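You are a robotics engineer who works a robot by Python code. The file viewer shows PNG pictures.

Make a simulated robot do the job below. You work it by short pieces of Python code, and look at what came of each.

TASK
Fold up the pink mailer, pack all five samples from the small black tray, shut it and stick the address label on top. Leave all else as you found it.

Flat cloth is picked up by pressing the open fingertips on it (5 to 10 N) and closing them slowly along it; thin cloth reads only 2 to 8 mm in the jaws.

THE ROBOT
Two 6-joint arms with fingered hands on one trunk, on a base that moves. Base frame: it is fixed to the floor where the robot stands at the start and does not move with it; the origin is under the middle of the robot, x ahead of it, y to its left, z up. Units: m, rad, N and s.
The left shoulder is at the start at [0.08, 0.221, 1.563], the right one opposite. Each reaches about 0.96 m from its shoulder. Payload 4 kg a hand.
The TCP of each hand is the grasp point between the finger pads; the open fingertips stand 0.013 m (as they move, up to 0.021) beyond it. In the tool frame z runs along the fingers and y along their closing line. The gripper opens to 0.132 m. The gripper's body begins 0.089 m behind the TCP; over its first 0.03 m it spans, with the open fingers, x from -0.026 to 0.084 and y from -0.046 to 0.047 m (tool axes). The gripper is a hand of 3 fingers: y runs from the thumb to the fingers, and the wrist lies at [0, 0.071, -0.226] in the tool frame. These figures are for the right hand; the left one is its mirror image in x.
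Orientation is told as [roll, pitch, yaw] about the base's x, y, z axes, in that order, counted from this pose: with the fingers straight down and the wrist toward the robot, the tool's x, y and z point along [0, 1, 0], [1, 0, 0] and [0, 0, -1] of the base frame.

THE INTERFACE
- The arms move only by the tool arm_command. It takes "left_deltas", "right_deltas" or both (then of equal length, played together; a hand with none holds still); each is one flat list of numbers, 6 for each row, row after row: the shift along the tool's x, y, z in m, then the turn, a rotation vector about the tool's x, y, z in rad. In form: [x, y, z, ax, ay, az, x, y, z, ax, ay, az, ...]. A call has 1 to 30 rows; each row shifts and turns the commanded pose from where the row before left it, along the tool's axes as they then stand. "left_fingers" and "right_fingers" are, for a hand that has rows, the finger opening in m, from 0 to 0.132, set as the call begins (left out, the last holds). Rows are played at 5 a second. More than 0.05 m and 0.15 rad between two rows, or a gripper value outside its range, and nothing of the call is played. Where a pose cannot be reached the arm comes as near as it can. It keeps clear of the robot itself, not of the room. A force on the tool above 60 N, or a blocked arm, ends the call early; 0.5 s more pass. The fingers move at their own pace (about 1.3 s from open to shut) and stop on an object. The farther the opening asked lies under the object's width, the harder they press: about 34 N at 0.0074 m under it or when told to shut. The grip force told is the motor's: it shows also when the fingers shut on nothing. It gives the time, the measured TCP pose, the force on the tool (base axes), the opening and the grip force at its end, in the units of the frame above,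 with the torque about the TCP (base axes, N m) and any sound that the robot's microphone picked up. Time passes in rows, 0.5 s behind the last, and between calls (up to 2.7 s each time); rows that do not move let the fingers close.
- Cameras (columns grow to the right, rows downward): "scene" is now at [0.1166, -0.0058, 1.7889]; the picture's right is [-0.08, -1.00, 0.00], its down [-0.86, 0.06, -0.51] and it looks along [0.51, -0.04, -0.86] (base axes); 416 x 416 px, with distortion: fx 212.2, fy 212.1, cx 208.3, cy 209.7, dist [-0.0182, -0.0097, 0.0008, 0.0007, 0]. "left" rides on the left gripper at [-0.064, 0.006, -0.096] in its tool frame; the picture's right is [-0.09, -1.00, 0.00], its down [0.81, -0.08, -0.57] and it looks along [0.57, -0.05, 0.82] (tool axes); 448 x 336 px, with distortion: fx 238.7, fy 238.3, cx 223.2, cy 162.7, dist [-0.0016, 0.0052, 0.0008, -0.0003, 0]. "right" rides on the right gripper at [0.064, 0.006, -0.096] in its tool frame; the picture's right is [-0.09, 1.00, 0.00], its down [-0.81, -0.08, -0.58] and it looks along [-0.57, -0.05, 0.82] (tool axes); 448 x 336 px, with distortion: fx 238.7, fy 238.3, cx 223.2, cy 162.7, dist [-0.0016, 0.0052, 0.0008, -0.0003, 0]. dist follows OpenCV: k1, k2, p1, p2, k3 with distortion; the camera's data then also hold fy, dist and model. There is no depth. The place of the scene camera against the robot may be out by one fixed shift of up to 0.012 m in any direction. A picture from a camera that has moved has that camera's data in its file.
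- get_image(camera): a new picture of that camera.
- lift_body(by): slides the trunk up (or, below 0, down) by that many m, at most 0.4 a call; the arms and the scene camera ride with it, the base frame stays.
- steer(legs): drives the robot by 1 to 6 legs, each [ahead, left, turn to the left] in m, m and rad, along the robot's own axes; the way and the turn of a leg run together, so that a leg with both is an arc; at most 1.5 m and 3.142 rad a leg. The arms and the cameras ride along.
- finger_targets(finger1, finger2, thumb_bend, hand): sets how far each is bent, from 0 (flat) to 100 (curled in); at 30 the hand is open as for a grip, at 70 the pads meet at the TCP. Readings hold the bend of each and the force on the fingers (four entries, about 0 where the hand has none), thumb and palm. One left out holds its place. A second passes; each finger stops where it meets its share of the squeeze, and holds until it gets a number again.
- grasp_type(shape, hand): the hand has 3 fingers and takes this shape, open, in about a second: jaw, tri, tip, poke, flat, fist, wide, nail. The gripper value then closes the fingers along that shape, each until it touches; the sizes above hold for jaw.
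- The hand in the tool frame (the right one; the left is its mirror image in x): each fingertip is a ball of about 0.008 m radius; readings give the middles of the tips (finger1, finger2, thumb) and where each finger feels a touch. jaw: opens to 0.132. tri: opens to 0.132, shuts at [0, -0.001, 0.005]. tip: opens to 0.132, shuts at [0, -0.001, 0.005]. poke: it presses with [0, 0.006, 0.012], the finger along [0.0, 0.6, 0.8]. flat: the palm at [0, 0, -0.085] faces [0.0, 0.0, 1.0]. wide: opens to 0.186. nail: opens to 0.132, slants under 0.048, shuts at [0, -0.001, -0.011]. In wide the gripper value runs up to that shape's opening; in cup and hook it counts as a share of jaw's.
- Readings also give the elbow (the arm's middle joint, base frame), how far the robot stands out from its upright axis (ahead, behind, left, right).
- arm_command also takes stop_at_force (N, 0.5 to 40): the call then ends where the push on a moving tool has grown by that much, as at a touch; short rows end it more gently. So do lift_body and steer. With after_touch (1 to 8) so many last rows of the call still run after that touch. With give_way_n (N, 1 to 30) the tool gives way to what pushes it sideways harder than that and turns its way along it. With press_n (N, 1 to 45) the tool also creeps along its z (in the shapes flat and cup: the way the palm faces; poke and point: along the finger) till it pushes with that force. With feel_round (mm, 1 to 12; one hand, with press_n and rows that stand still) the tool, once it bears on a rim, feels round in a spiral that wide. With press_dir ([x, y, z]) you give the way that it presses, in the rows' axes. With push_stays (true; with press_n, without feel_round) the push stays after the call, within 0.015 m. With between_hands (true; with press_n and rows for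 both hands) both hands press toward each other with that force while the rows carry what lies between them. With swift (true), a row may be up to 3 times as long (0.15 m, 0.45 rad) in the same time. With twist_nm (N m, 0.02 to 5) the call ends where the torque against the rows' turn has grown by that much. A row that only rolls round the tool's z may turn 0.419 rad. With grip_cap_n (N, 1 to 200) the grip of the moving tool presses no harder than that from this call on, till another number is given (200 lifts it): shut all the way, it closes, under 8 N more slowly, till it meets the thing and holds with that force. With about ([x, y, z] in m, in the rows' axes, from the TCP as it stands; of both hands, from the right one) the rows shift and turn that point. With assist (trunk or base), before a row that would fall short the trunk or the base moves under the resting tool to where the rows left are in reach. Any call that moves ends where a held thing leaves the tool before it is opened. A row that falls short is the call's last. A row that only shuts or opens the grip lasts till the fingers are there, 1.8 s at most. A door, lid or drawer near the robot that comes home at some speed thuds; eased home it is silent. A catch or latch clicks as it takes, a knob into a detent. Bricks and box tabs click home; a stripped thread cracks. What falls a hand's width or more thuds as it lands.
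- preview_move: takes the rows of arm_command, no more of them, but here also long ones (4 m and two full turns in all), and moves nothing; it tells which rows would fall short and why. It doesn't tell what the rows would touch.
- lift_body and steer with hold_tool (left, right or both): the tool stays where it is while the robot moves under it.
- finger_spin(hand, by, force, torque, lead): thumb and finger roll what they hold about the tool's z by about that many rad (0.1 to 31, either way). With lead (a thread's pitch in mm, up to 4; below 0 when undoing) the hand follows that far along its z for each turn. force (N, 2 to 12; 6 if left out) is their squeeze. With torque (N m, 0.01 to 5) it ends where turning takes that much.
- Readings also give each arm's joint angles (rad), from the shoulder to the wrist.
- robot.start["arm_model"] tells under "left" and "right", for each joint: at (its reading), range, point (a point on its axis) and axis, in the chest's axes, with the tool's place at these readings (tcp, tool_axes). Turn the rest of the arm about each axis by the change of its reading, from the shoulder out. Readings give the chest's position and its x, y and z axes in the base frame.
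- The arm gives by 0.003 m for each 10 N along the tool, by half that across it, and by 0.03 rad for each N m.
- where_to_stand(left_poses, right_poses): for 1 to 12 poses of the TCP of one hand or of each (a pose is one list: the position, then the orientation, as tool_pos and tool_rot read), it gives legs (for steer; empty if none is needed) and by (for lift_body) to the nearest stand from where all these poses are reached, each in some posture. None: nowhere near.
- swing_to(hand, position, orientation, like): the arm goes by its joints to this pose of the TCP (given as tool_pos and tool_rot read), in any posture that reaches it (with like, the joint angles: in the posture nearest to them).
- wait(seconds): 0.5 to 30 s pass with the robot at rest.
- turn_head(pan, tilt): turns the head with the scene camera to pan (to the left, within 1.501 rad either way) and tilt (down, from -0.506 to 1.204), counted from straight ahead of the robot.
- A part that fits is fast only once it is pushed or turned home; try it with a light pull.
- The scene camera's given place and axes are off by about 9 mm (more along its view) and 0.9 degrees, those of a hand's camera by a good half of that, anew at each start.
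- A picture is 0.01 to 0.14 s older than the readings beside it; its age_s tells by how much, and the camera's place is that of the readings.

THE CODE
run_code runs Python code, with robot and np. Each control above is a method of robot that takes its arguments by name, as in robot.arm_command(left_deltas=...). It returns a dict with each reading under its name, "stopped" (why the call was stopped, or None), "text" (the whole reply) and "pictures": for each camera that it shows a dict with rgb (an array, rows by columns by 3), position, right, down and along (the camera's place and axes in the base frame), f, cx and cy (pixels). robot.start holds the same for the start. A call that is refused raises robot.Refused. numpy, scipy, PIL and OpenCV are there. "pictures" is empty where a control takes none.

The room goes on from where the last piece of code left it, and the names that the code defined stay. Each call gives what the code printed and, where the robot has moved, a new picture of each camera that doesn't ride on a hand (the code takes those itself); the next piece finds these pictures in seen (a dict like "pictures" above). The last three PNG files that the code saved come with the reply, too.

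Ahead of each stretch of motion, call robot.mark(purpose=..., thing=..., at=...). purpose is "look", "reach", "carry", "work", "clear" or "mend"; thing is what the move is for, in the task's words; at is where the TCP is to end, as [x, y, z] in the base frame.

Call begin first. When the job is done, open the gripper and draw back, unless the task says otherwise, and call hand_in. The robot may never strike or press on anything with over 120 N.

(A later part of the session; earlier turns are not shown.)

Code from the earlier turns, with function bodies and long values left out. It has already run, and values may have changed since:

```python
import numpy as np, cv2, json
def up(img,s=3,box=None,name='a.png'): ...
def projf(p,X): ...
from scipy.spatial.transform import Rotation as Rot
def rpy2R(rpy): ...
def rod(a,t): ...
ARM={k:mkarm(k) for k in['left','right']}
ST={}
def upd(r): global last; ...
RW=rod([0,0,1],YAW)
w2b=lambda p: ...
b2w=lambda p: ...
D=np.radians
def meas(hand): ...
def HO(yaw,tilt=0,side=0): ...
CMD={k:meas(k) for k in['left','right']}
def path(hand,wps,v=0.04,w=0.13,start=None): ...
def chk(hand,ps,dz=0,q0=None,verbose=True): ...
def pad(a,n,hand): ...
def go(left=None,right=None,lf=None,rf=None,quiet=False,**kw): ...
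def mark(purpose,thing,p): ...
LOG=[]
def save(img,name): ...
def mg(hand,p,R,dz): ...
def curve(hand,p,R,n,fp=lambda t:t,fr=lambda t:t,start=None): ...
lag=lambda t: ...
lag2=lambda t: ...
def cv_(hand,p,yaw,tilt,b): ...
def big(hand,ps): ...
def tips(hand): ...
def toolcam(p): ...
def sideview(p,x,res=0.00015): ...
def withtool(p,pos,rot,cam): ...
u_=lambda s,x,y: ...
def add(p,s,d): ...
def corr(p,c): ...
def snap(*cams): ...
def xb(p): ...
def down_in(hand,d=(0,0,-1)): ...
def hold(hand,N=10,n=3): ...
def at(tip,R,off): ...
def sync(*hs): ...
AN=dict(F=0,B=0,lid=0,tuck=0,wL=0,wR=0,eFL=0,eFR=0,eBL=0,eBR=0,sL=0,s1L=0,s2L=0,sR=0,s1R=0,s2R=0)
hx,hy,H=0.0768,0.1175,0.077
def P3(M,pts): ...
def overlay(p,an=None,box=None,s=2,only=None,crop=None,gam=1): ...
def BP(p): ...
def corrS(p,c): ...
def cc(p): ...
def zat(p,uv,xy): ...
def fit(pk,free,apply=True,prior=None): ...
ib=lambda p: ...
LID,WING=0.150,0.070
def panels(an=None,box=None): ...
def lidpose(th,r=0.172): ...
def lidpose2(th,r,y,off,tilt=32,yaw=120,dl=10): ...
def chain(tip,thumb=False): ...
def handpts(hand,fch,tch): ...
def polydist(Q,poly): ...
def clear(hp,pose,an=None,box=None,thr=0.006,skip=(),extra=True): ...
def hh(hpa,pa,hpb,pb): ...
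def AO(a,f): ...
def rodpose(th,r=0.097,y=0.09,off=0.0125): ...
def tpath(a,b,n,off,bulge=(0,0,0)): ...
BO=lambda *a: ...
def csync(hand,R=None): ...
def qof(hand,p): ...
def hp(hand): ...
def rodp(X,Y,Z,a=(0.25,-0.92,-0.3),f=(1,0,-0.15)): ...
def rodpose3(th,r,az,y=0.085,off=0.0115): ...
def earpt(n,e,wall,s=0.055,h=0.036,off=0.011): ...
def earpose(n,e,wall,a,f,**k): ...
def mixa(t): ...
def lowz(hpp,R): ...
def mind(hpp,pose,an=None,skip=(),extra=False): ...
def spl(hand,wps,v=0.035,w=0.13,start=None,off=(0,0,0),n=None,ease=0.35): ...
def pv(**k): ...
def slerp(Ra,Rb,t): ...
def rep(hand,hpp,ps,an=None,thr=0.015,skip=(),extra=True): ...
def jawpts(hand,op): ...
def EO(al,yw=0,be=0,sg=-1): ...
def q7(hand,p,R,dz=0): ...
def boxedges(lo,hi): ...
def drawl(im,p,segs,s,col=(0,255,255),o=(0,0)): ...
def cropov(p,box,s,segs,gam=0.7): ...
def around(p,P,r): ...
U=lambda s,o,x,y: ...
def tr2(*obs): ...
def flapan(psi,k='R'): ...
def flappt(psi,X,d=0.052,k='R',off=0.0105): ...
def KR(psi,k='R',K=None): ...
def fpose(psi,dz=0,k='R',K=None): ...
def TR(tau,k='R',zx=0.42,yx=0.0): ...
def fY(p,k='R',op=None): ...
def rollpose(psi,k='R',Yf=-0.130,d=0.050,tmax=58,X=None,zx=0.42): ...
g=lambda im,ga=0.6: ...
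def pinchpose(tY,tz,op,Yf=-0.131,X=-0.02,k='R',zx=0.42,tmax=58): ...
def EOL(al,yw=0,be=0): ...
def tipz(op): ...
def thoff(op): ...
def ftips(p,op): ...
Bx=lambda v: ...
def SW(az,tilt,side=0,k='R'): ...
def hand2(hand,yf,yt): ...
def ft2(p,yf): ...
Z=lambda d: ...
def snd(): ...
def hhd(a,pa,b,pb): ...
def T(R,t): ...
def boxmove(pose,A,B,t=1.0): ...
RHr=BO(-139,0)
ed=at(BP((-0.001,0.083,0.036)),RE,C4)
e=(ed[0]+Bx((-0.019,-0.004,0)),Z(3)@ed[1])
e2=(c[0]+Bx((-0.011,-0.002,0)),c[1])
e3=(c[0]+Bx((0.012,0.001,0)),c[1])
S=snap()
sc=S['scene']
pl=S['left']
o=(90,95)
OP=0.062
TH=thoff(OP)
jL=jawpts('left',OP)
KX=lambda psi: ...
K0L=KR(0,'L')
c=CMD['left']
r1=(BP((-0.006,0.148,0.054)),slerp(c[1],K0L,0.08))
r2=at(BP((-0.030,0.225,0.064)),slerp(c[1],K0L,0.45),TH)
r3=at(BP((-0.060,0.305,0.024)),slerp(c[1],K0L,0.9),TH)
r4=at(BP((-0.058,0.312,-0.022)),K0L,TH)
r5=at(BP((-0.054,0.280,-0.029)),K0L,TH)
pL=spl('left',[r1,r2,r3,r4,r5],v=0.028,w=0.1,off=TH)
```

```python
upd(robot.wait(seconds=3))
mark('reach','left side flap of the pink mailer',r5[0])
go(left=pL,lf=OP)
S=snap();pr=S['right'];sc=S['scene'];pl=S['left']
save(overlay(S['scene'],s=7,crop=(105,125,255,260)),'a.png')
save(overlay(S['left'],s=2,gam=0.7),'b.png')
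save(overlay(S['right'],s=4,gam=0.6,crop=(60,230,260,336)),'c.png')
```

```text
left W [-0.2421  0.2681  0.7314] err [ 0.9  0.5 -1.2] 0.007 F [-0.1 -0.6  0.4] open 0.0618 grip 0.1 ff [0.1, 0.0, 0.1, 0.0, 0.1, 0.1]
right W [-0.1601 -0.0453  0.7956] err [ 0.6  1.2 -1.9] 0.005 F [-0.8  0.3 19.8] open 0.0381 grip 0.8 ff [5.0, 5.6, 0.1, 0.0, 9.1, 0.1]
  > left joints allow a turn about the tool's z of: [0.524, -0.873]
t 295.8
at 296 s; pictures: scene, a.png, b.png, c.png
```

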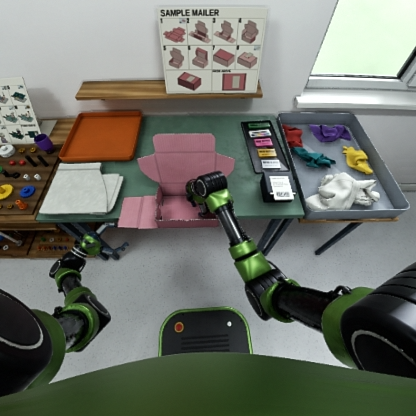

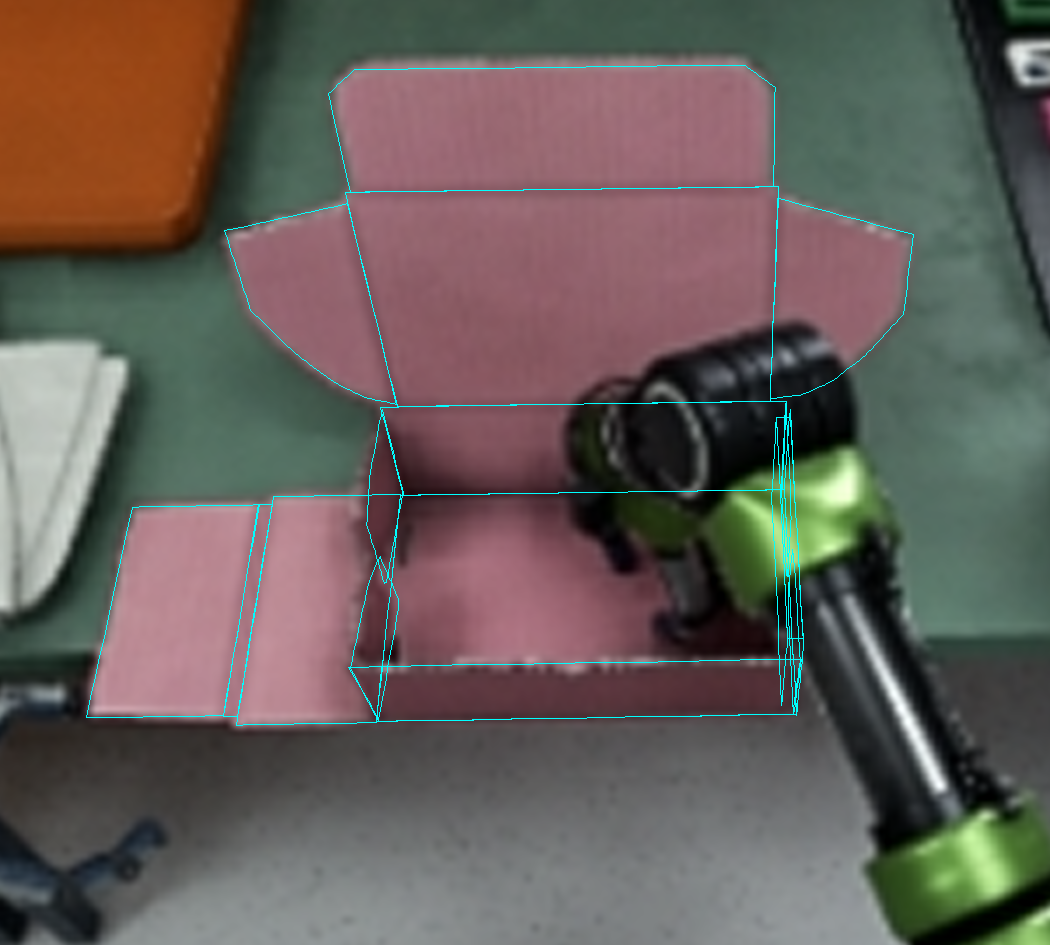

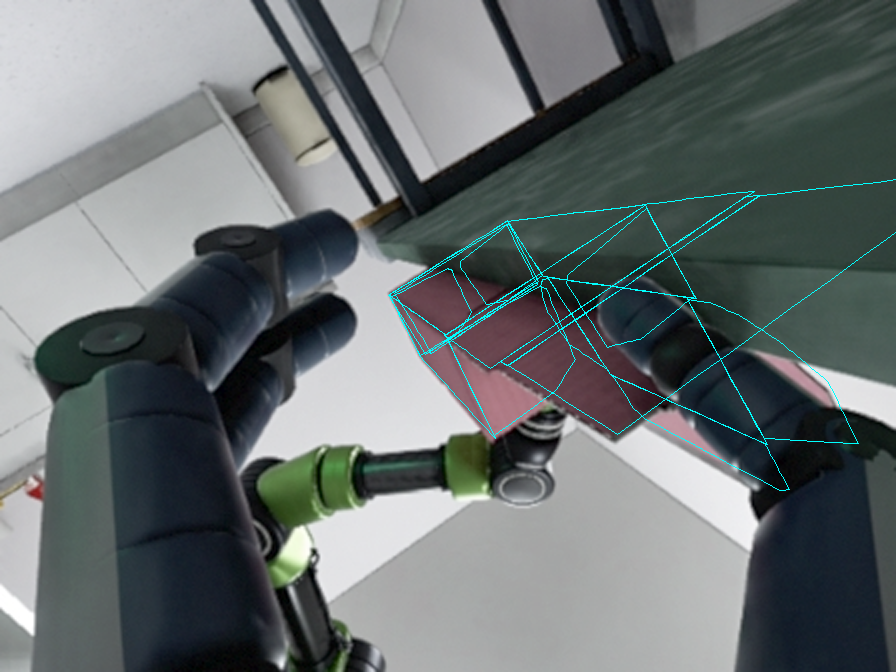

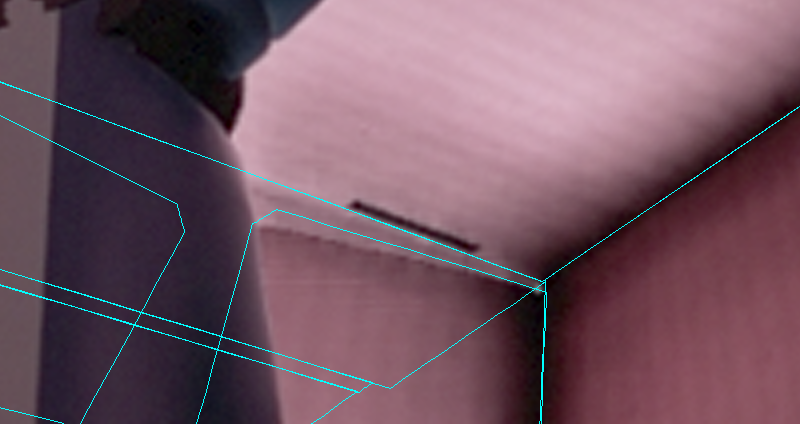

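```python
AN.update(eFL=88,eBL=82)
pL=[at(BP((-0.053,0.268,-0.027)),K0L,TH),at(BP((-0.052,0.259,-0.022)),K0L,TH),fpose(0,k='L')]+[fpose(p,k='L') for p in(5,11,18,26,34,42,50,58,66,74,82,90)]
for psi in(97,104,111,119,128,137,146,155,164,171,175):
    p,tau=rollpose(psi,'L',Yf=-0.1315,tmax=np.interp(psi,[90,120],[63,58]))
    if psi<120:p=at(p[0]+p[1]@TH,slerp(KR(90,'L'),p[1],(psi-90)/30),TH)
    pL.append(p);an=flapan(psi,'L');print(psi,round(tau),ib(p[0]+p[1]@TH).round(3),clear(jL,p,an,thr=0.01),hh(jL,p,hp('right'),meas('right')))
chk('left',pL);print(len(pL),pv(left=pL))
mark('work','left side flap of the pink mailer',pL[-1][0])
go(left=pL)
tp=meas('left');print([ib(tp[0]+tp[1]@np.array(t)).round(3) for t in ST['left_fingertips']])
S=snap();AN.update(flapan(175,'L'));AN.update(eBL=90,eFL=90)
save(overlay(S['scene'],s=7,crop=(105,125,255,260)),'a.png')
save(overlay(S['left'],s=2,gam=0.7),'b.png')
save(overlay(S['right'],s=4,gam=0.6,crop=(60,230,260,336)),'c.png')
```

```text
97 62 [-0.029  0.125  0.137] ['s2L/thd -0'] thd-wrist 116
104 61 [-0.028  0.117  0.137] ['s2L/thd -0'] thd-wrist 108
111 60 [-0.028  0.11   0.136] ['s2L/thd -0'] thd-wrist 101
119 58 [-0.027  0.102  0.135] ['sL/f2d 9', 's2L/thd -0'] thd-wrist 93
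128 58 [-0.026  0.094  0.131] ['eFL/f2d 4', 'sL/f2d 2', 's1L/f2d 10', 's2L/thd -0'] thd-wrist 86
137 51 [-0.025  0.086  0.127] ['eFL/f2d 4', 'sL/f2d 2', 's1L/f2d 10', 's2L/thd -0'] thd-wrist 80
146 45 [-0.024  0.08   0.122] ['eFL/f2d 4', 'sL/f2d 2', 's1L/f2d 10', 's2L/thd -0'] thd-wrist 75
155 39 [-0.023  0.074  0.115] ['eFL/f2d 4', 'sL/f2d 2', 's2L/thd -0'] thd-palm 69
164 33 [-0.022  0.069  0.108] ['eFL/f2d 4', 'sL/f2d 2', 's2L/thd -0'] thd-palm 65
171 29 [-0.021  0.066  0.102] ['eFL/f2d 4', 'sL/f2d 2', 's2L/thd -0'] thd-palm 63
175 27 [-0.021  0.065  0.099] ['eFL/f2d 4', 'sL/f2d 2', 's2L/thd -0'] thd-palm 63
left n 26 min margin 0.34 at 18 max step 0.11 q end [ 0.21  0.02  0.    1.89  1.23 -1.59  1.52]
26 {'left': 'ok'}
left W [-0.1825  0.0916  0.8694] err [-0.2 -0.3  2.1] 0.011 F [-1.1  0.3  1.6] open 0.0626 grip 0.0 ff [0.1, 0.0, 0.1, 0.0, 1.7, 0.0]
right W [-0.1601 -0.0454  0.7956] err [ 0.6  1.1 -1.9] 0.005 F [-2.2  0.9 19.9] open 0.0382 grip 0.8 ff [5.1, 5.4, 0.1, 0.0, 8.9, 0.1]
  > left joints allow a turn about the tool's z of: [0.698, -1.396]
t 301.4
[array([-0.01 ,  0.136,  0.069]), array([-0.032,  0.131,  0.061]), array([-0.021,  0.063,  0.103])]
at 301 s; pictures: scene, a.png, b.png, c.png
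```

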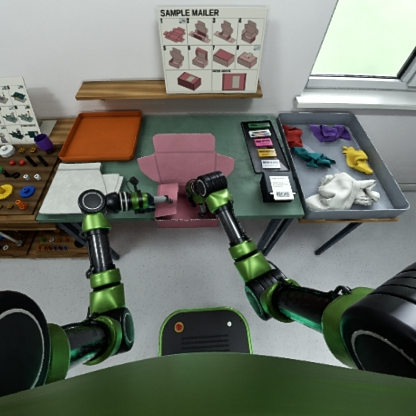

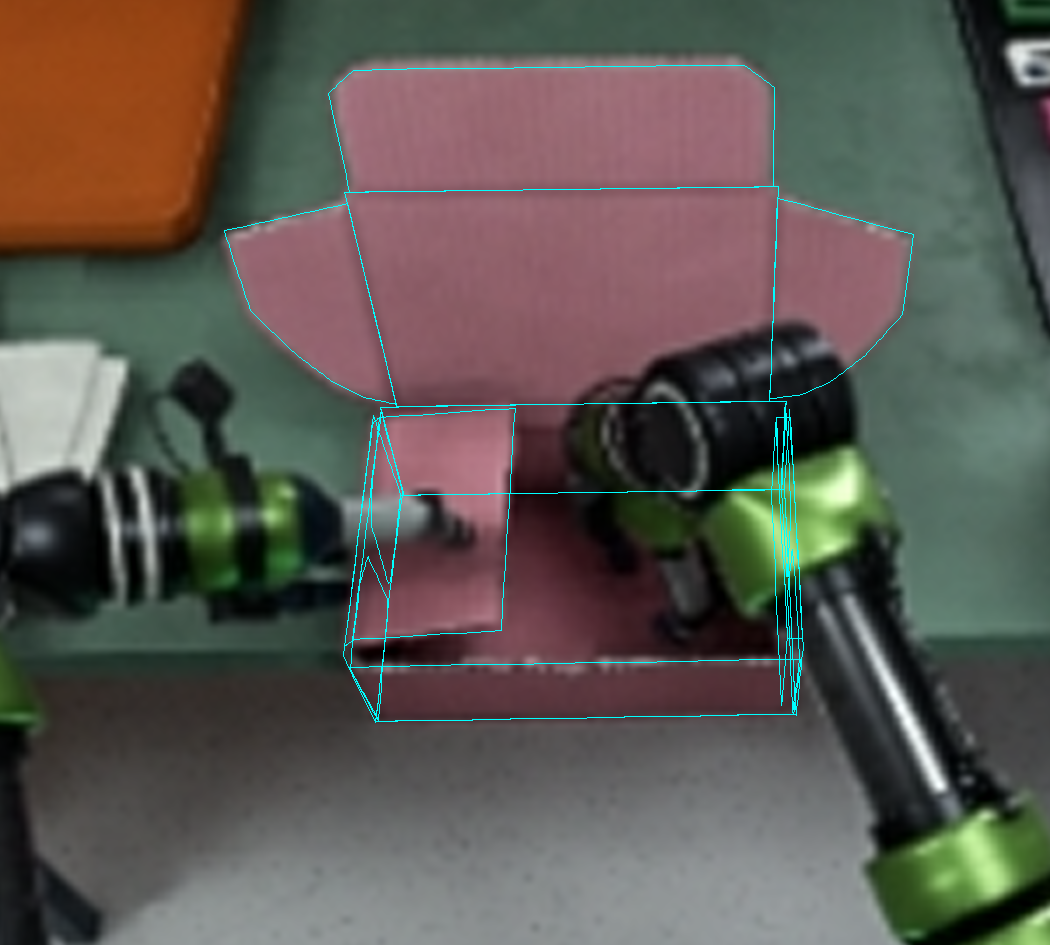

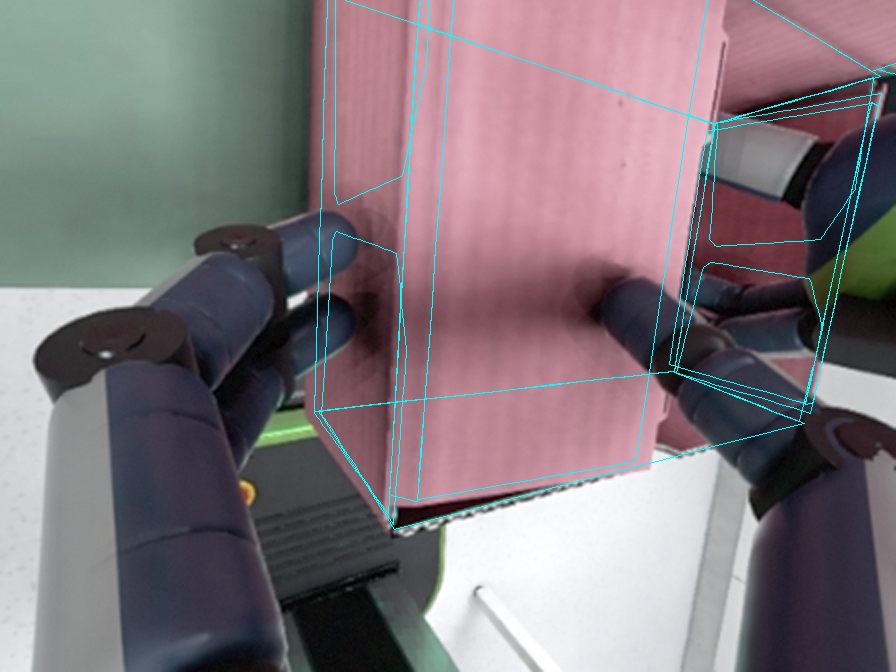

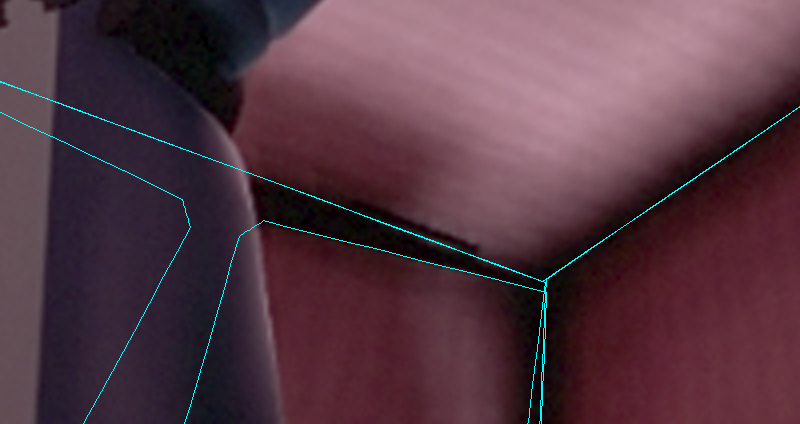

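```python
p3,tau=pinchpose(-0.080,0.072,0.036,Yf=-0.1312,X=-0.02,k='L');print(tau,ib(p3[0]),ib(CMD['left'][0]))
p3=at(BP((-0.02,0.0795,0.072)),TR(13,'L'),thoff(0.036));print(ib(p3[0]),fY(p3,'L',0.036))
p4=(BP((-0.016,0.1052,0.030)),TR(0,'L'))
pL=path('left',[(p3[0],p3[1],6),(p4[0],p4[1],7)])
mark('work','left inner wall of the pink mailer',p4[0])
go(left=pL,lf=0.036,grip_cap_n=15,stop_at_force=10)
tp=meas('left');print([ib(tp[0]+tp[1]@np.array(t)).round(3) for t in ST['left_fingertips']])
S=snap();AN.update(sL=90,s1L=70,s2L=85)
save(overlay(S['scene'],s=7,crop=(105,125,255,260)),'a.png')
save(overlay(S['left'],s=2,gam=0.7),'b.png')
```

```text
5.935743870493929 [-0.0221  0.1063  0.0738] [-0.0227  0.1013  0.0848]
[-0.0222  0.1059  0.0708] -0.12909090682172258
left W [-0.175   0.096   0.8139] err [0.5 0.4 1.4] 0.005 F [-1.2  1.2  2.9] open 0.0312 grip 1.2 ff [1.4, 1.0, 0.1, 0.0, 1.5, 0.0]
right W [-0.1602 -0.0455  0.7956] err [ 0.5  1.  -1.9] 0.006 F [-0.7  0.6 19.4] open 0.0381 grip 1.3 ff [4.8, 5.4, 0.1, 0.0, 8.9, 0.0]
  > left joints allow a turn about the tool's z of: [0.698, -1.222]
t 304.9
[array([-0.003,  0.128,  0.032]), array([-0.025,  0.128,  0.022]), array([-0.013,  0.082,  0.029])]
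at 305 s; pictures: scene, a.png, b.png
```

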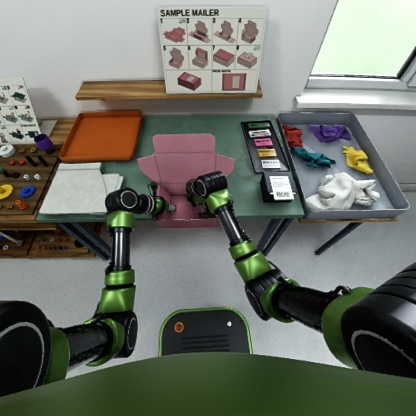

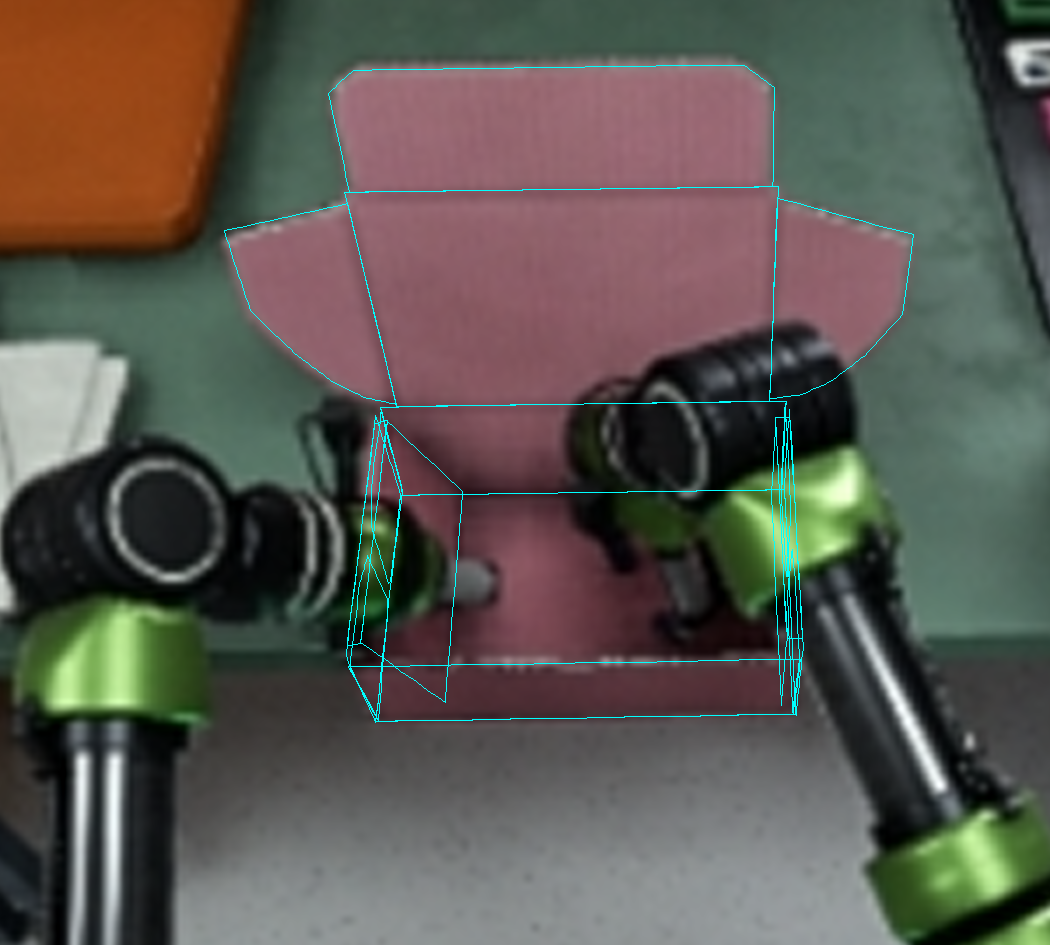

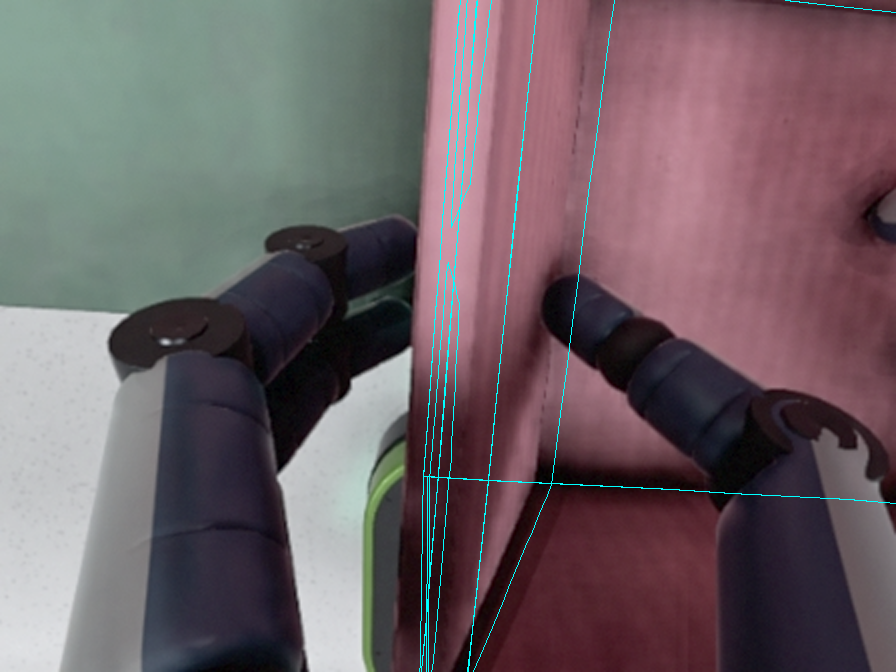

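```python
p5=(BP((-0.016,0.1158,0.028)),TR(0,'L'))
go(left=path('left',[(p5[0],p5[1],6)])+[p5]*10,lf=0.0,grip_cap_n=25);print(snd())
tp=meas('left');print([ib(tp[0]+tp[1]@np.array(t)).round(4) for t in ST['left_fingertips']])
S=snap();AN.update(sL=90,s1L=80,s2L=100)
save(overlay(S['left'],s=2,gam=0.7),'b.png')
save(overlay(S['right'],s=4,gam=0.6,crop=(60,230,260,336)),'c.png')
```

```text
left W [-0.1731  0.1077  0.8105] err [2.3 1.5 0. ] 0.003 F [0.  2.8 1.1] open 0.0148 grip 24.9 ff [10.6, 9.7, 0.0, 0.0, 17.2, 0.1]
right W [-0.1602 -0.0455  0.7956] err [ 0.5  1.  -1.9] 0.006 F [-1.4 -0.1 19.9] open 0.0382 grip 1.3 ff [4.6, 5.6, 0.1, 0.1, 9.3, 0.0]
  > left joints allow a turn about the tool's z of: [0.698, -1.222]
t 308.4
[]
[array([-0.0011,  0.1287,  0.0304]), array([-0.0226,  0.128 ,  0.0206]), array([-0.0131,  0.106 ,  0.0282])]
at 308 s; pictures: scene, b.png, c.png
```

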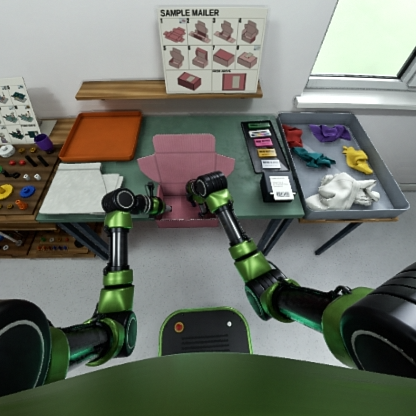

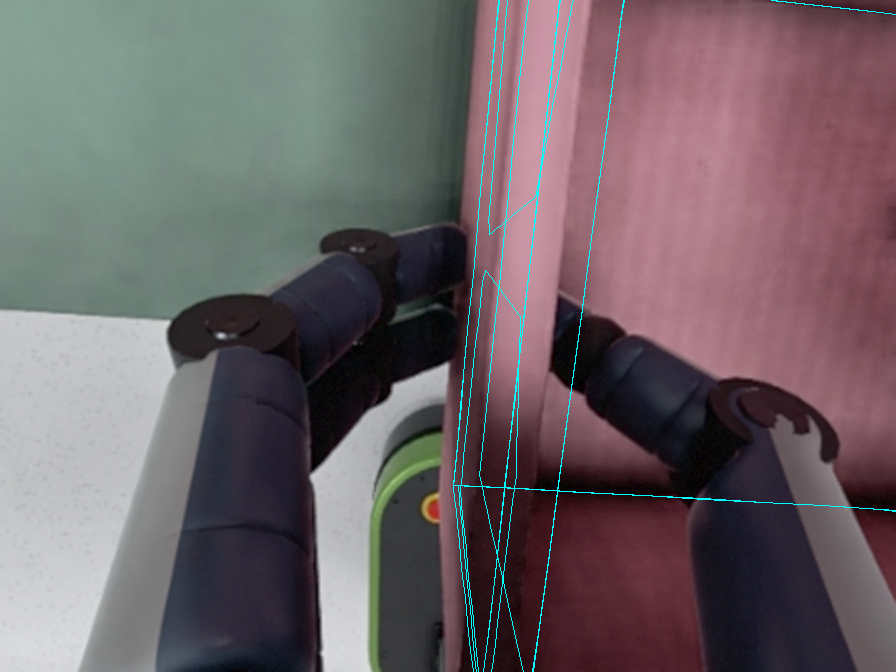

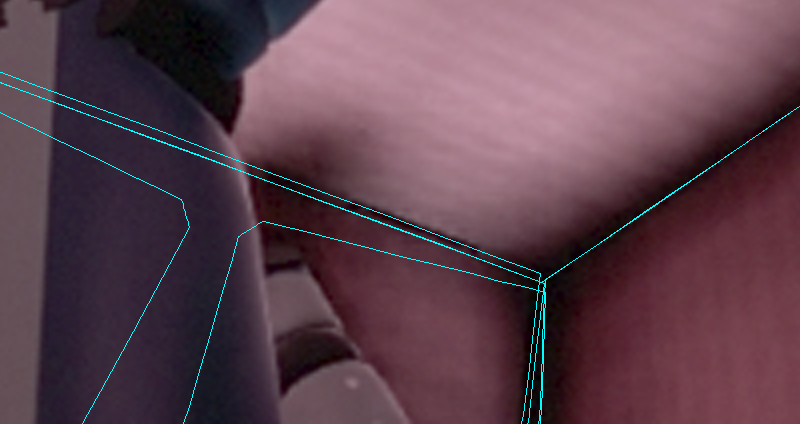

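```python
hL=hp('left');mL=meas('left');csync('right',RHr);c=CMD['right'];print(ib(c[0]))
TRt=thoff(0.10);jr=jawpts('right',0.10)
for yaw,tilt,X in((-128,24,0.044),(-132,20,0.046),(-125,28,0.044),(-130,15,0.048)):
    R=BO(yaw,tilt);p=at(BP((X,0.1145,0.088)),R,TRt);print(yaw,tilt,mg('right',*p,0),hh(jr,p,hL,mL),clear(jr,p,thr=0.02))
RPr=BO(-129,23);pP=at(BP((0.045,0.1145,0.098)),RPr,TRt)
wp=[(c[0]+[0,0.002,0.035],c[1]),at(BP((0.043,0.04,0.10)),slerp(c[1],RPr,0.55),TRt),at(BP((0.045,0.10,0.112)),RPr,TRt),pP]
pR=spl('right',wp,v=0.026,off=TRt)
print(len(pR));rep('right',jr,pR,thr=0.012);print([hh(jr,p,hL,mL) for p in pR[-6:]],pv(right=pR))
```

```text
[ 0.0003 -0.0364  0.0024]
-128 24  0.32( 2.7) thp-cam 15 ['eBL/thd 3', 'sL/thd 2', 's1L/thd -1', 's2L/thd 1']
-132 20  0.17( 2.8) thp-cam 12 ['eBL/thd 3', 'sL/thd 2', 's1L/thd -1', 's2L/thd 1']
-125 28  0.48( 2.5) thp-cam 17 ['eBL/thd 3', 'sL/thd 2', 's1L/thd -1', 's2L/thd 1']
-130 15  0.19( 2.8) thp-cam 13 ['eBL/thd 3', 'sL/thd 2', 's1L/thd -1', 's2L/thd 1']
9
0 [ 0.    -0.036  0.019] ['base/f1d 6', 'table/thd 8']
8 [0.01  0.071 0.08 ] ['sL/thd 11', 's1L/thd 9', 's2L/thd 10']
right n 9 min margin 0.16 at 1 max step 0.09 q end [-0.5   0.2   0.    1.75  0.39 -0.91  2.73]
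['thd-thp 76', 'thm-cam 71', 'thm-cam 53', 'thm-cam 32', 'thm-cam 18', 'thp-cam 11'] {'right': 'ok'}
at 308 s; pictures: scene
```

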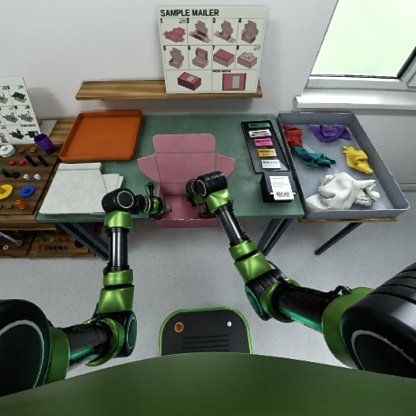

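```python
RPr=BO(-126,27);pP=at(BP((0.046,0.1148,0.097)),RPr,TRt)
wp=[(c[0]+[0,0.002,0.035],c[1]),at(BP((0.043,0.04,0.10)),slerp(c[1],RPr,0.55),TRt),at(BP((0.046,0.10,0.112)),RPr,TRt),pP]
pR=spl('right',wp,v=0.024,off=TRt)
print([hh(jr,p,hL,mL) for p in pR[-3:]],pv(right=pR))
mark('reach','top of the left wall of the pink mailer',pP[0])
go(right=pR,left=[CMD['left']],rf=0.10,lf=0.0,grip_cap_n=8);print(snd())
tp=meas('right');print([ib(tp[0]+tp[1]@np.array(t)).round(4) for t in ST['right_fingertips']])
tp=meas('left');print([ib(tp[0]+tp[1]@np.array(t)).round(4) for t in ST['left_fingertips']])
S=snap()
save(overlay(S['right'],s=2,gam=0.6),'c.png')
```

```text
['thm-cam 30', 'thm-cam 19', 'thp-cam 14'] {'right': 'ok'}
left W [-0.1727  0.1062  0.8115] err [ 2.6 -0.1  1. ] 0.006 F [0.9 1.6 3.1] open 0.0114 grip 8.0 ff [2.3, 3.0, 0.0, 0.0, 4.7, 0.0]
right W [-0.1453  0.0598  0.8583] err [ 0.8 -1.   0.5] 0.004 F [ 0.3 -0.3  0. ] open 0.1005 grip 0.1 ff [0.1, 0.0, 0.1, 0.1, 0.0, 0.0]
  > left joints allow a turn about the tool's z of: [0.698, -1.222]
  > right joints allow a turn about the tool's z of: [0.175, -1.92]
t 310.9
[]
[array([-0.0042,  0.0233,  0.0449]), array([-0.0236,  0.0374,  0.045 ]), array([0.047 , 0.1139, 0.0993])]
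[array([-0.0003,  0.1261,  0.0301]), array([-0.0229,  0.1263,  0.0202]), array([-0.0131,  0.1028,  0.026 ])]
at 311 s; pictures: scene, c.png
```

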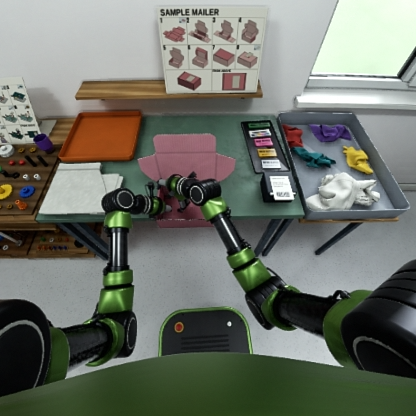

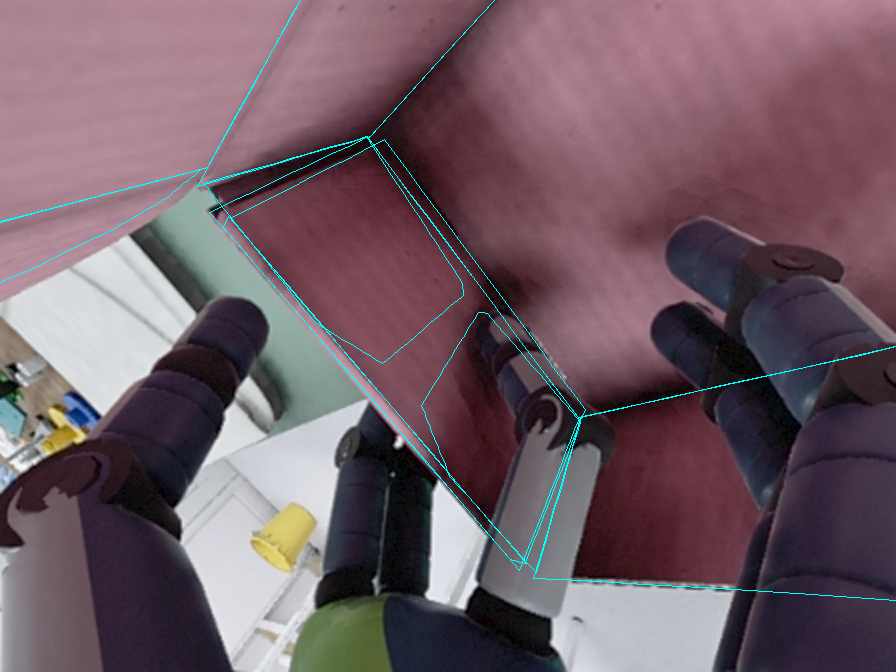

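```python
pQ=(pP[0]+Bx((0,-0.0015,-0.028)),pP[1])
mark('work','top of the left wall of the pink mailer',pP[0]+[0,0,-0.01])
go(right=path('right',[(pQ[0],pQ[1],10)]),stop_at_force=18);print(snd())
tp=meas('right');print([ib(tp[0]+tp[1]@np.array(t)).round(4) for t in ST['right_fingertips']])
S=snap();AN.update(s1L=90,s2L=90)
save(overlay(S['right'],s=2,gam=0.6),'c.png')
```

```text
left W [-0.173   0.1061  0.8116] err [ 2.4 -0.2  1.1] 0.003 F [1.4 1.2 3.2] open 0.0114 grip 8.0 ff [2.4, 3.0, 0.0, 0.0, 4.1, 0.0]
right W [-0.1455  0.0578  0.84  ] err [ 0.6 -1.6 10.2] 0.036 F [-2.1 -1.4 16. ] open 0.1016 grip 0.0 ff [0.1, 0.0, 0.1, 0.0, 14.8, 0.0]
  > right joints allow a turn about the tool's z of: [0.175, -2.094]
  > heard: click, click
t 313.5
['heard: click, click']
[array([-0.0036,  0.0221,  0.0248]), array([-0.023 ,  0.0363,  0.0248]), array([0.0488, 0.1143, 0.0855])]
at 313 s; pictures: scene, c.png
```

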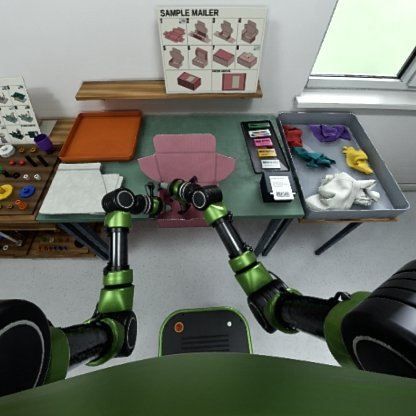

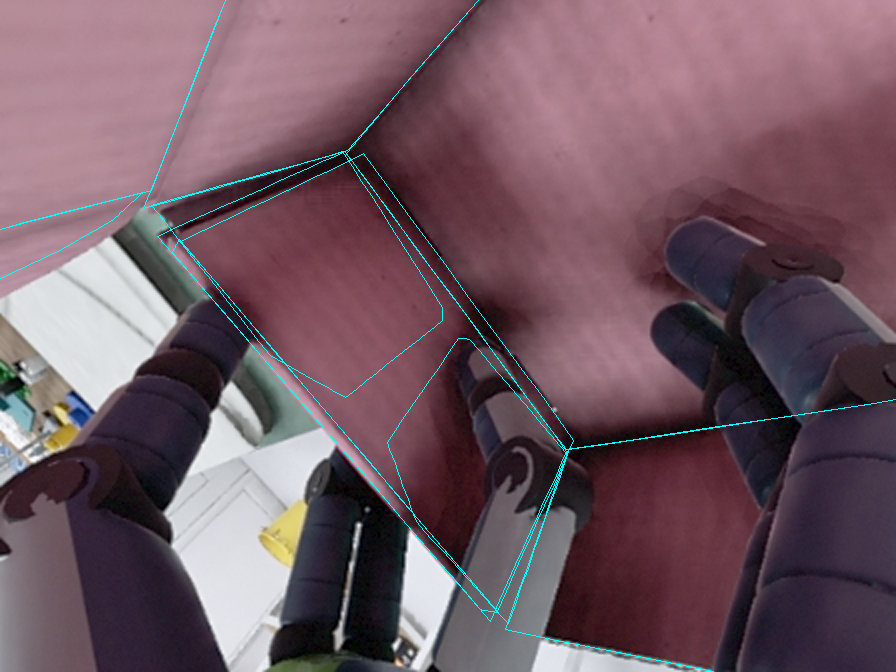

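```python
AN.update(F=87,B=86,lid=-2,eFL=90,eBL=90)
sc0=np.array([0.22,-0.385,0.797])
for i,p in enumerate(LOG):
    if p['cam']=='scene':continue
    q=cc(p);uv=projf(q,sc0[None])[0]
    if 0<uv[0]<448 and 0<uv[1]<336:print(i,p['cam'],p['t'],uv.round(),q['position'].round(2))
print(b2w(np.array(ST['chest position'])),b2w(np.array([*ST['robot x, y, heading'][:2],0])))
```

```text
(p, z, x0, x1, y0, y1, res=0.001, grid=0.05)
33 left 55.8 [263. 179.] [-0.17  0.22  0.99]
36 left 56.8 [269. 176.] [-0.16  0.23  0.99]
39 left 58.5 [313. 150.] [-0.02  0.21  1.  ]
42 left 59.9 [376. 138.] [0.07 0.21 0.93]
48 left 71.2 [371.   5.] [-0.05  0.21  0.98]
133 left 221.4 [379.  63.] [-0.22  0.27  0.85]
136 left 223.6 [389.  71.] [-0.2   0.21  0.82]
139 left 227.2 [387.  73.] [-0.2   0.22  0.82]
172 left 263.5 [341.  76.] [-0.21  0.26  0.91]
175 left 264.8 [341.  78.] [-0.21  0.26  0.91]
178 left 271.5 [342.  77.] [-0.21  0.26  0.91]
181 left 274.3 [304.  93.] [-0.09  0.26  0.9 ]
184 left 281.4 [373. 118.] [-0.17  0.28  0.83]
187 left 283.9 [418. 108.] [-0.15  0.2   0.83]
190 left 285.9 [410. 109.] [-0.17  0.19  0.83]
193 left 289.1 [403. 111.] [-0.16  0.19  0.83]
196 left 295.8 [302.  70.] [-0.26  0.38  0.7 ]
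[-0.7134 -0.0597  1.3118] [-0.7139 -0.0598  0.    ]
at 313 s; pictures: none, as the robot has not moved
```

```python
names=['upd','meas','sync','csync','HO','BO','AO','ori','at','path','spl','rows','go','hold','show','snd','pv','chk','mg','q7','ik','margin','rep','clear','mind','hh','hp','jawpts','hand2','thoff','ftips','shutL','lowz','EO','EOL','TR','SW','pinchpose','boxmove','snap','cc','onz','ray','tri','projf','rect','u_','up','upl','save','g','cropov','drawl','boxedges','panels','P3','overlay','fit','mark','BP','ib','Bx','w2b','b2w']
names=['upd','meas','sync','csync','HO','BO','AO','ori','at','path','spl','rows','go','hold','show','snd','pv','chk','mg','q7']
names=['ik','margin','rep','clear','mind','hh','hp','jawpts','hand2','thoff','ftips','shutL','lowz','EO','EOL','TR','SW','pinchpose']
S=snap()
save(overlay(S['scene'],s=3,gam=0.8),'a.png')
up(g(S['left']['rgb'],0.8),2,name='b.png');up(g(S['right']['rgb'],0.8),2,name='c.png')
print(ST.keys());print(last['text'] if isinstance(last,dict) else last)
```

```text
dict_keys(['stopped', 't', 'left_tool_pos', 'left_tool_rot', 'left_contact_force', 'left_wrist_torque', 'left_opening', 'left_grip_force', 'left_shape', 'left_bend', 'left_finger forces', 'left_fingertips', 'left_joint angles', 'left_elbow', 'right_tool_pos', 'right_tool_rot', 'right_contact_force', 'right_wrist_torque', 'right_opening', 'right_grip_force', 'right_shape', 'right_bend', 'right_finger forces', 'right_fingertips', 'right_joint angles', 'right_elbow', 'trunk travel left (down, up)', 'robot x, y, heading', 'stands out', 'chest position', 'chest axes', 'head pan, tilt', 'arm_model', "left joints allow a turn about the tool's z of", "right joints allow a turn about the tool's z of", 'stopped in row 9 (right hand)', 'left_mean force', 'right_mean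 force', 'right_still pressing with', 'stopped in row 8 (left hand)', 'left_touch', 'stopped in row 4 (right hand)', 'right_touch', 'stopped in row 3 (left hand)', 'stopped in row 5 (left hand)', 'left_still pressing with', 'stopped in row 5 (right hand)', 'stopped in row 6 (right hand)', 'heard'])
t: 313.5
left_tool_pos: [0.4941, 0.3007, 0.8116]
left_tool_rot: [-0.431, 0.002, 1.263]
left_contact_force: [1.7, 0.8, 3.2]
left_wrist_torque: [0.03, -0.02, 0.01]
left_opening: 0.0114
left_grip_force: 8.0
left_shape: wide
left_bend: [69.0, 69.0, 67.0]
left_finger forces: [2.4, 3.0, 0.0, 0.0, 4.1, 0.0]
left_fingertips: [[-0.0123, 0.0103, 0.0044], [0.0123, 0.0105, 0.004], [0.0011, -0.013, 0.0029]]
left_touch: [[-0.0118, 0.0038, 0.0051], [0.0115, 0.004, 0.0039], [0.0001, -0.005, 0.0031]]
left_joint angles: [0.017, 0.0, 0.0, 1.918, 0.726, -1.545, 1.471]
left_elbow: [0.1017, 0.477, 0.9373]
right_tool_pos: [0.5068, 0.2466, 0.84]
right_tool_rot: [0.002, 0.507, -2.505]
right_contact_force: [-2.4, -0.7, 16.0]
right_wrist_torque: [0.51, -0.76, 0.1]
right_opening: 0.1016
right_grip_force: 0.0
right_shape: wide
right_bend: [40.0, 40.0, 39.0]
right_finger forces: [0.1, 0.0, 0.1, 0.0, 14.8, 0.0]
right_fingertips: [[0.0119, 0.0578, 0.0053], [-0.0121, 0.0577, 0.0053], [0.0004, -0.0638, 0.0034]]
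right_touch: [-, -, [0.001, -0.0594, 0.0079]]
right_joint angles: [-0.463, 0.134, 0.0, 1.717, 0.597, -0.773, 2.524]
right_elbow: [0.0355, 0.0798, 0.9455]
right joints allow a turn about the tool's z of: [0.175, -2.094]
trunk travel left (down, up): [-0.564, 0.276]
robot x, y, heading: [-0.0716, 0.2947, -0.263]
stands out: [0.62, 0.29, 0.294, 0.317]
chest position: [-0.0711, 0.2947, 1.3118]
chest axes: [[0.9659, -0.2589, -0.0001], [0.2589, 0.9659, 0.0], [0.0001, 0.0, 1.0]]
head pan, tilt: [-0.075, 1.028]
heard: click, click
at 313 s; pictures: a.png, b.png, c.png
```

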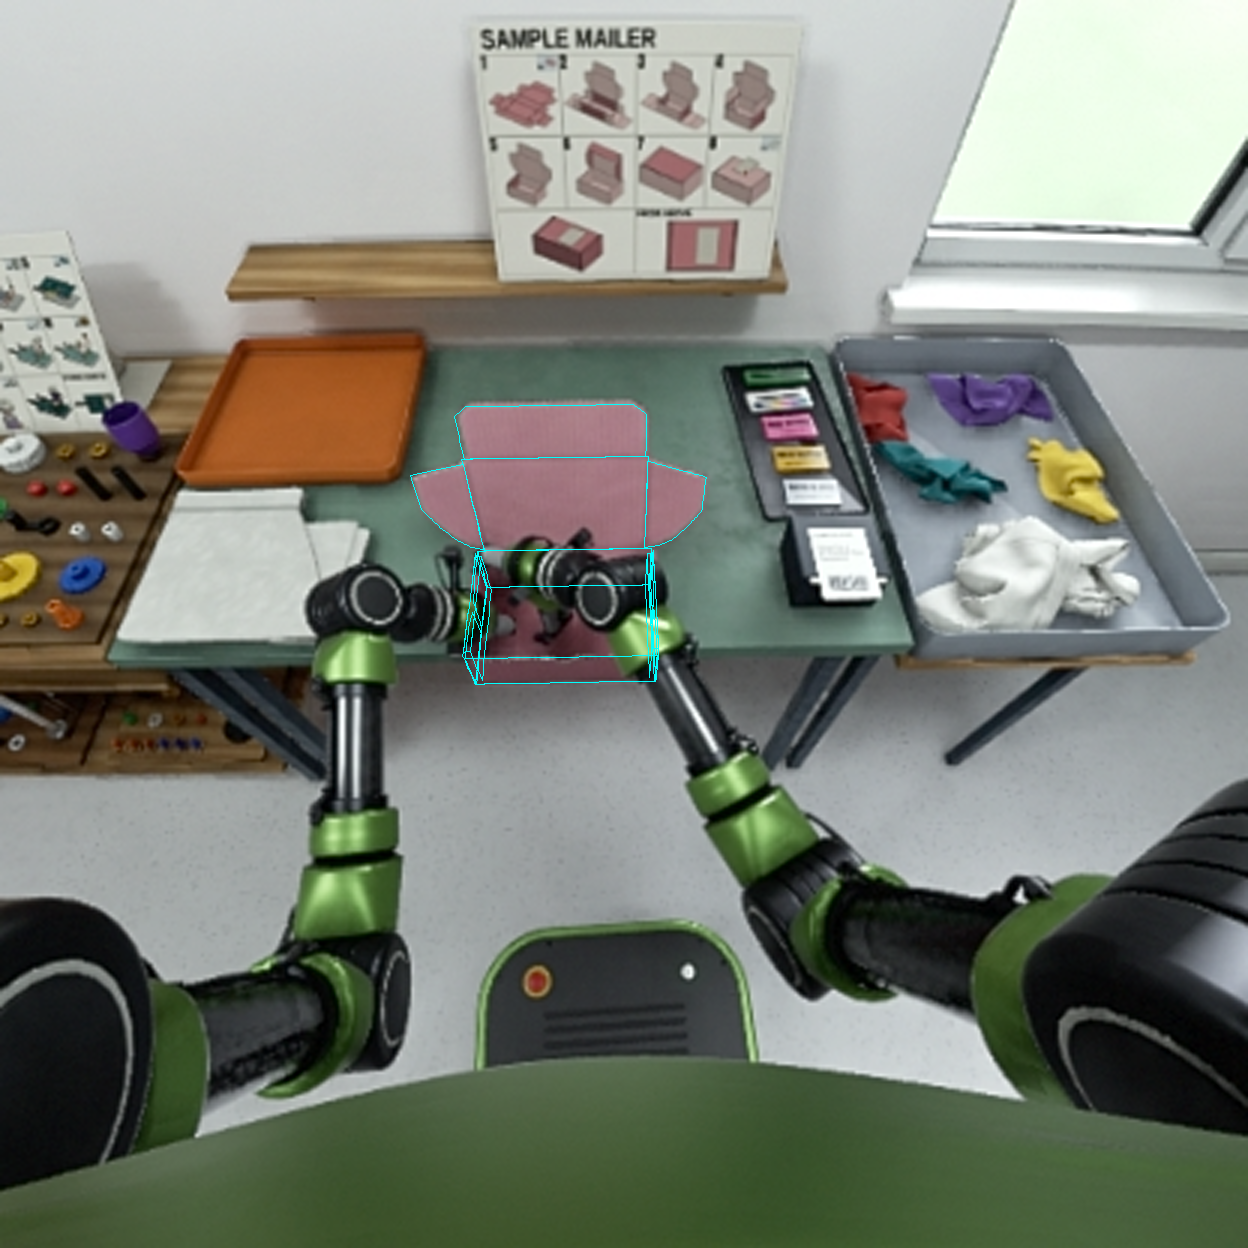

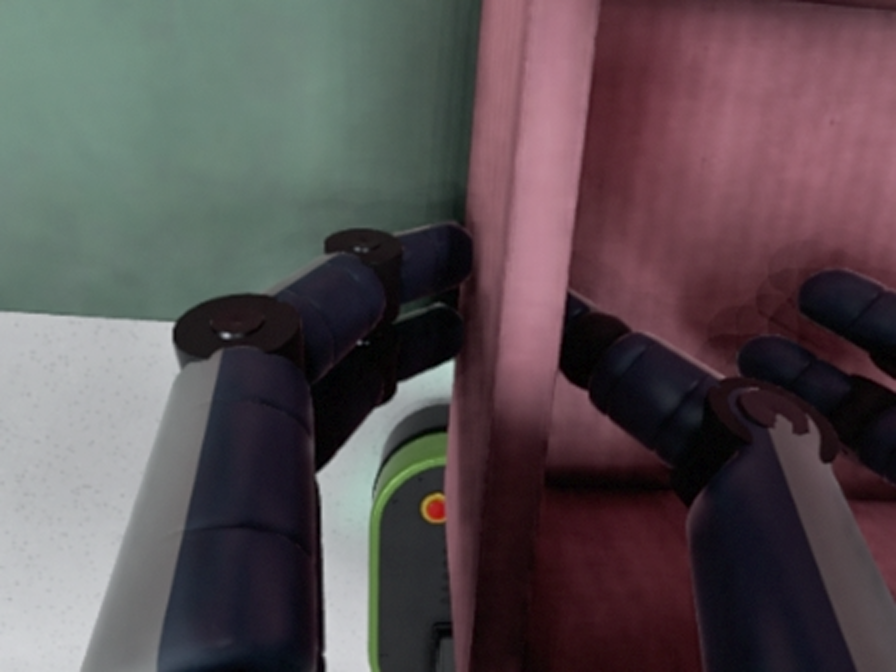

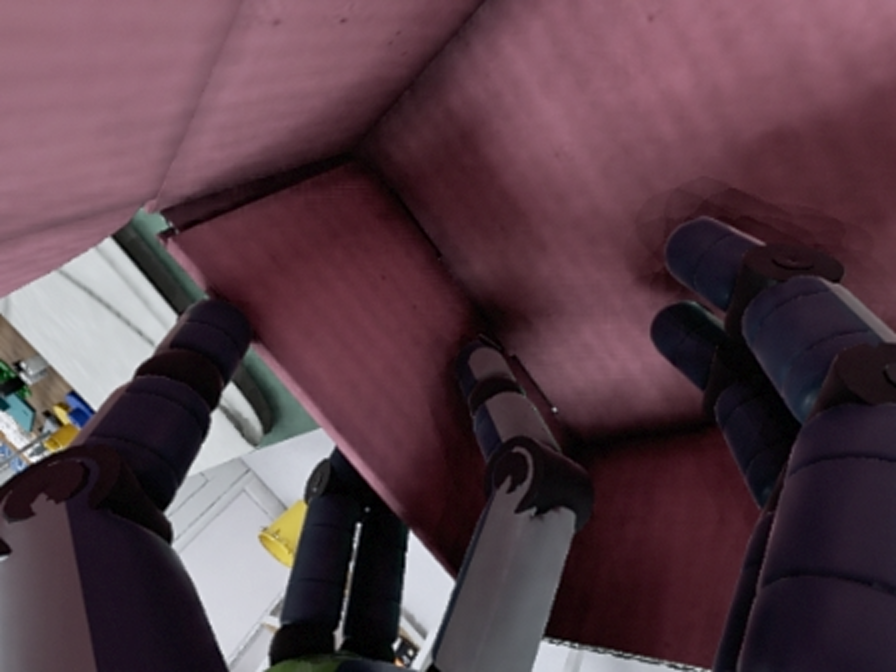

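```python
print(ARM['right']['rng']);o=ARM['right']['o'];print(np.round(o,3),ARM['right']['wt'])
print({k:v for k,v in robot.start.items() if k not in('pictures','text','arm_model') and 'stand' in k})
def R2rpy(R):
    best=None
    from scipy.optimize import least_squares as ls
    for x0 in ([0,0,0],[0,0,1.5],[0,0,-1.5],[0,0,3]):
        s=ls(lambda x:Rot.from_matrix(rpy2R(x).T@R).as_rotvec(),x0)
        if best is None or s.cost<best.cost:best=s
    return best.x
def pose6(p,R):return [float(x) for x in np.r_[w2b(p),R2rpy(RW@R)]]
Rp=lambda pit,yaw=-90:rod([0,1,0],-D(pit))@HO(yaw)
print(Rp(15).round(2))
for pit in(0,15):
    for yaw in(-90,90):
        P=[pose6((0.365,-0.385,0.793),Rp(pit,yaw)),pose6((0.365,-0.385,0.86),Rp(pit,yaw)),pose6((0.075,-0.39,0.793),Rp(pit,yaw)),pose6((0.03,0,0.793),Rp(pit,yaw)),pose6((-0.03,0,0.90),Rp(pit,yaw))]
        r=robot.where_to_stand(right_poses=P);print(pit,yaw,r['text'][:400])
```

```text
[[-1.8675  1.8675]
 [-1.1519  2.1642]
 [ 0.      0.    ]
 [ 0.0349  2.5656]
 [-2.8623  2.8623]
 [-2.0071  2.0071]
 [-3.002   3.002 ]]
[[ 0.074 -0.221  0.104]
 [ 0.075 -0.221  0.   ]
 [ 0.075 -0.221 -0.112]
 [ 0.114 -0.221 -0.374]
 [ 0.076 -0.221 -0.484]
 [ 0.077 -0.221 -0.717]
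 [ 0.077 -0.221 -0.787]] [ 0.0001  0.0707 -0.2256]
{'stands out': [0.722, 0.29, 0.449, 0.384]}
[[ 0.97  0.    0.26]
 [ 0.   -1.    0.  ]
 [ 0.26  0.   -0.97]]
0 -90 legs: [[0.375, -0.15, 0.0], [0.0, 0.0, 0.262]]
by: 0.0
0 90 legs: None
by: None
15 -90 legs: [[0.375, -0.15, 0.0], [0.0, 0.0, 0.262]]
by: 0.0
15 90 legs: [[0.525, 0.3, 0.0]]
by: 0.1
at 313 s; pictures: scene
```

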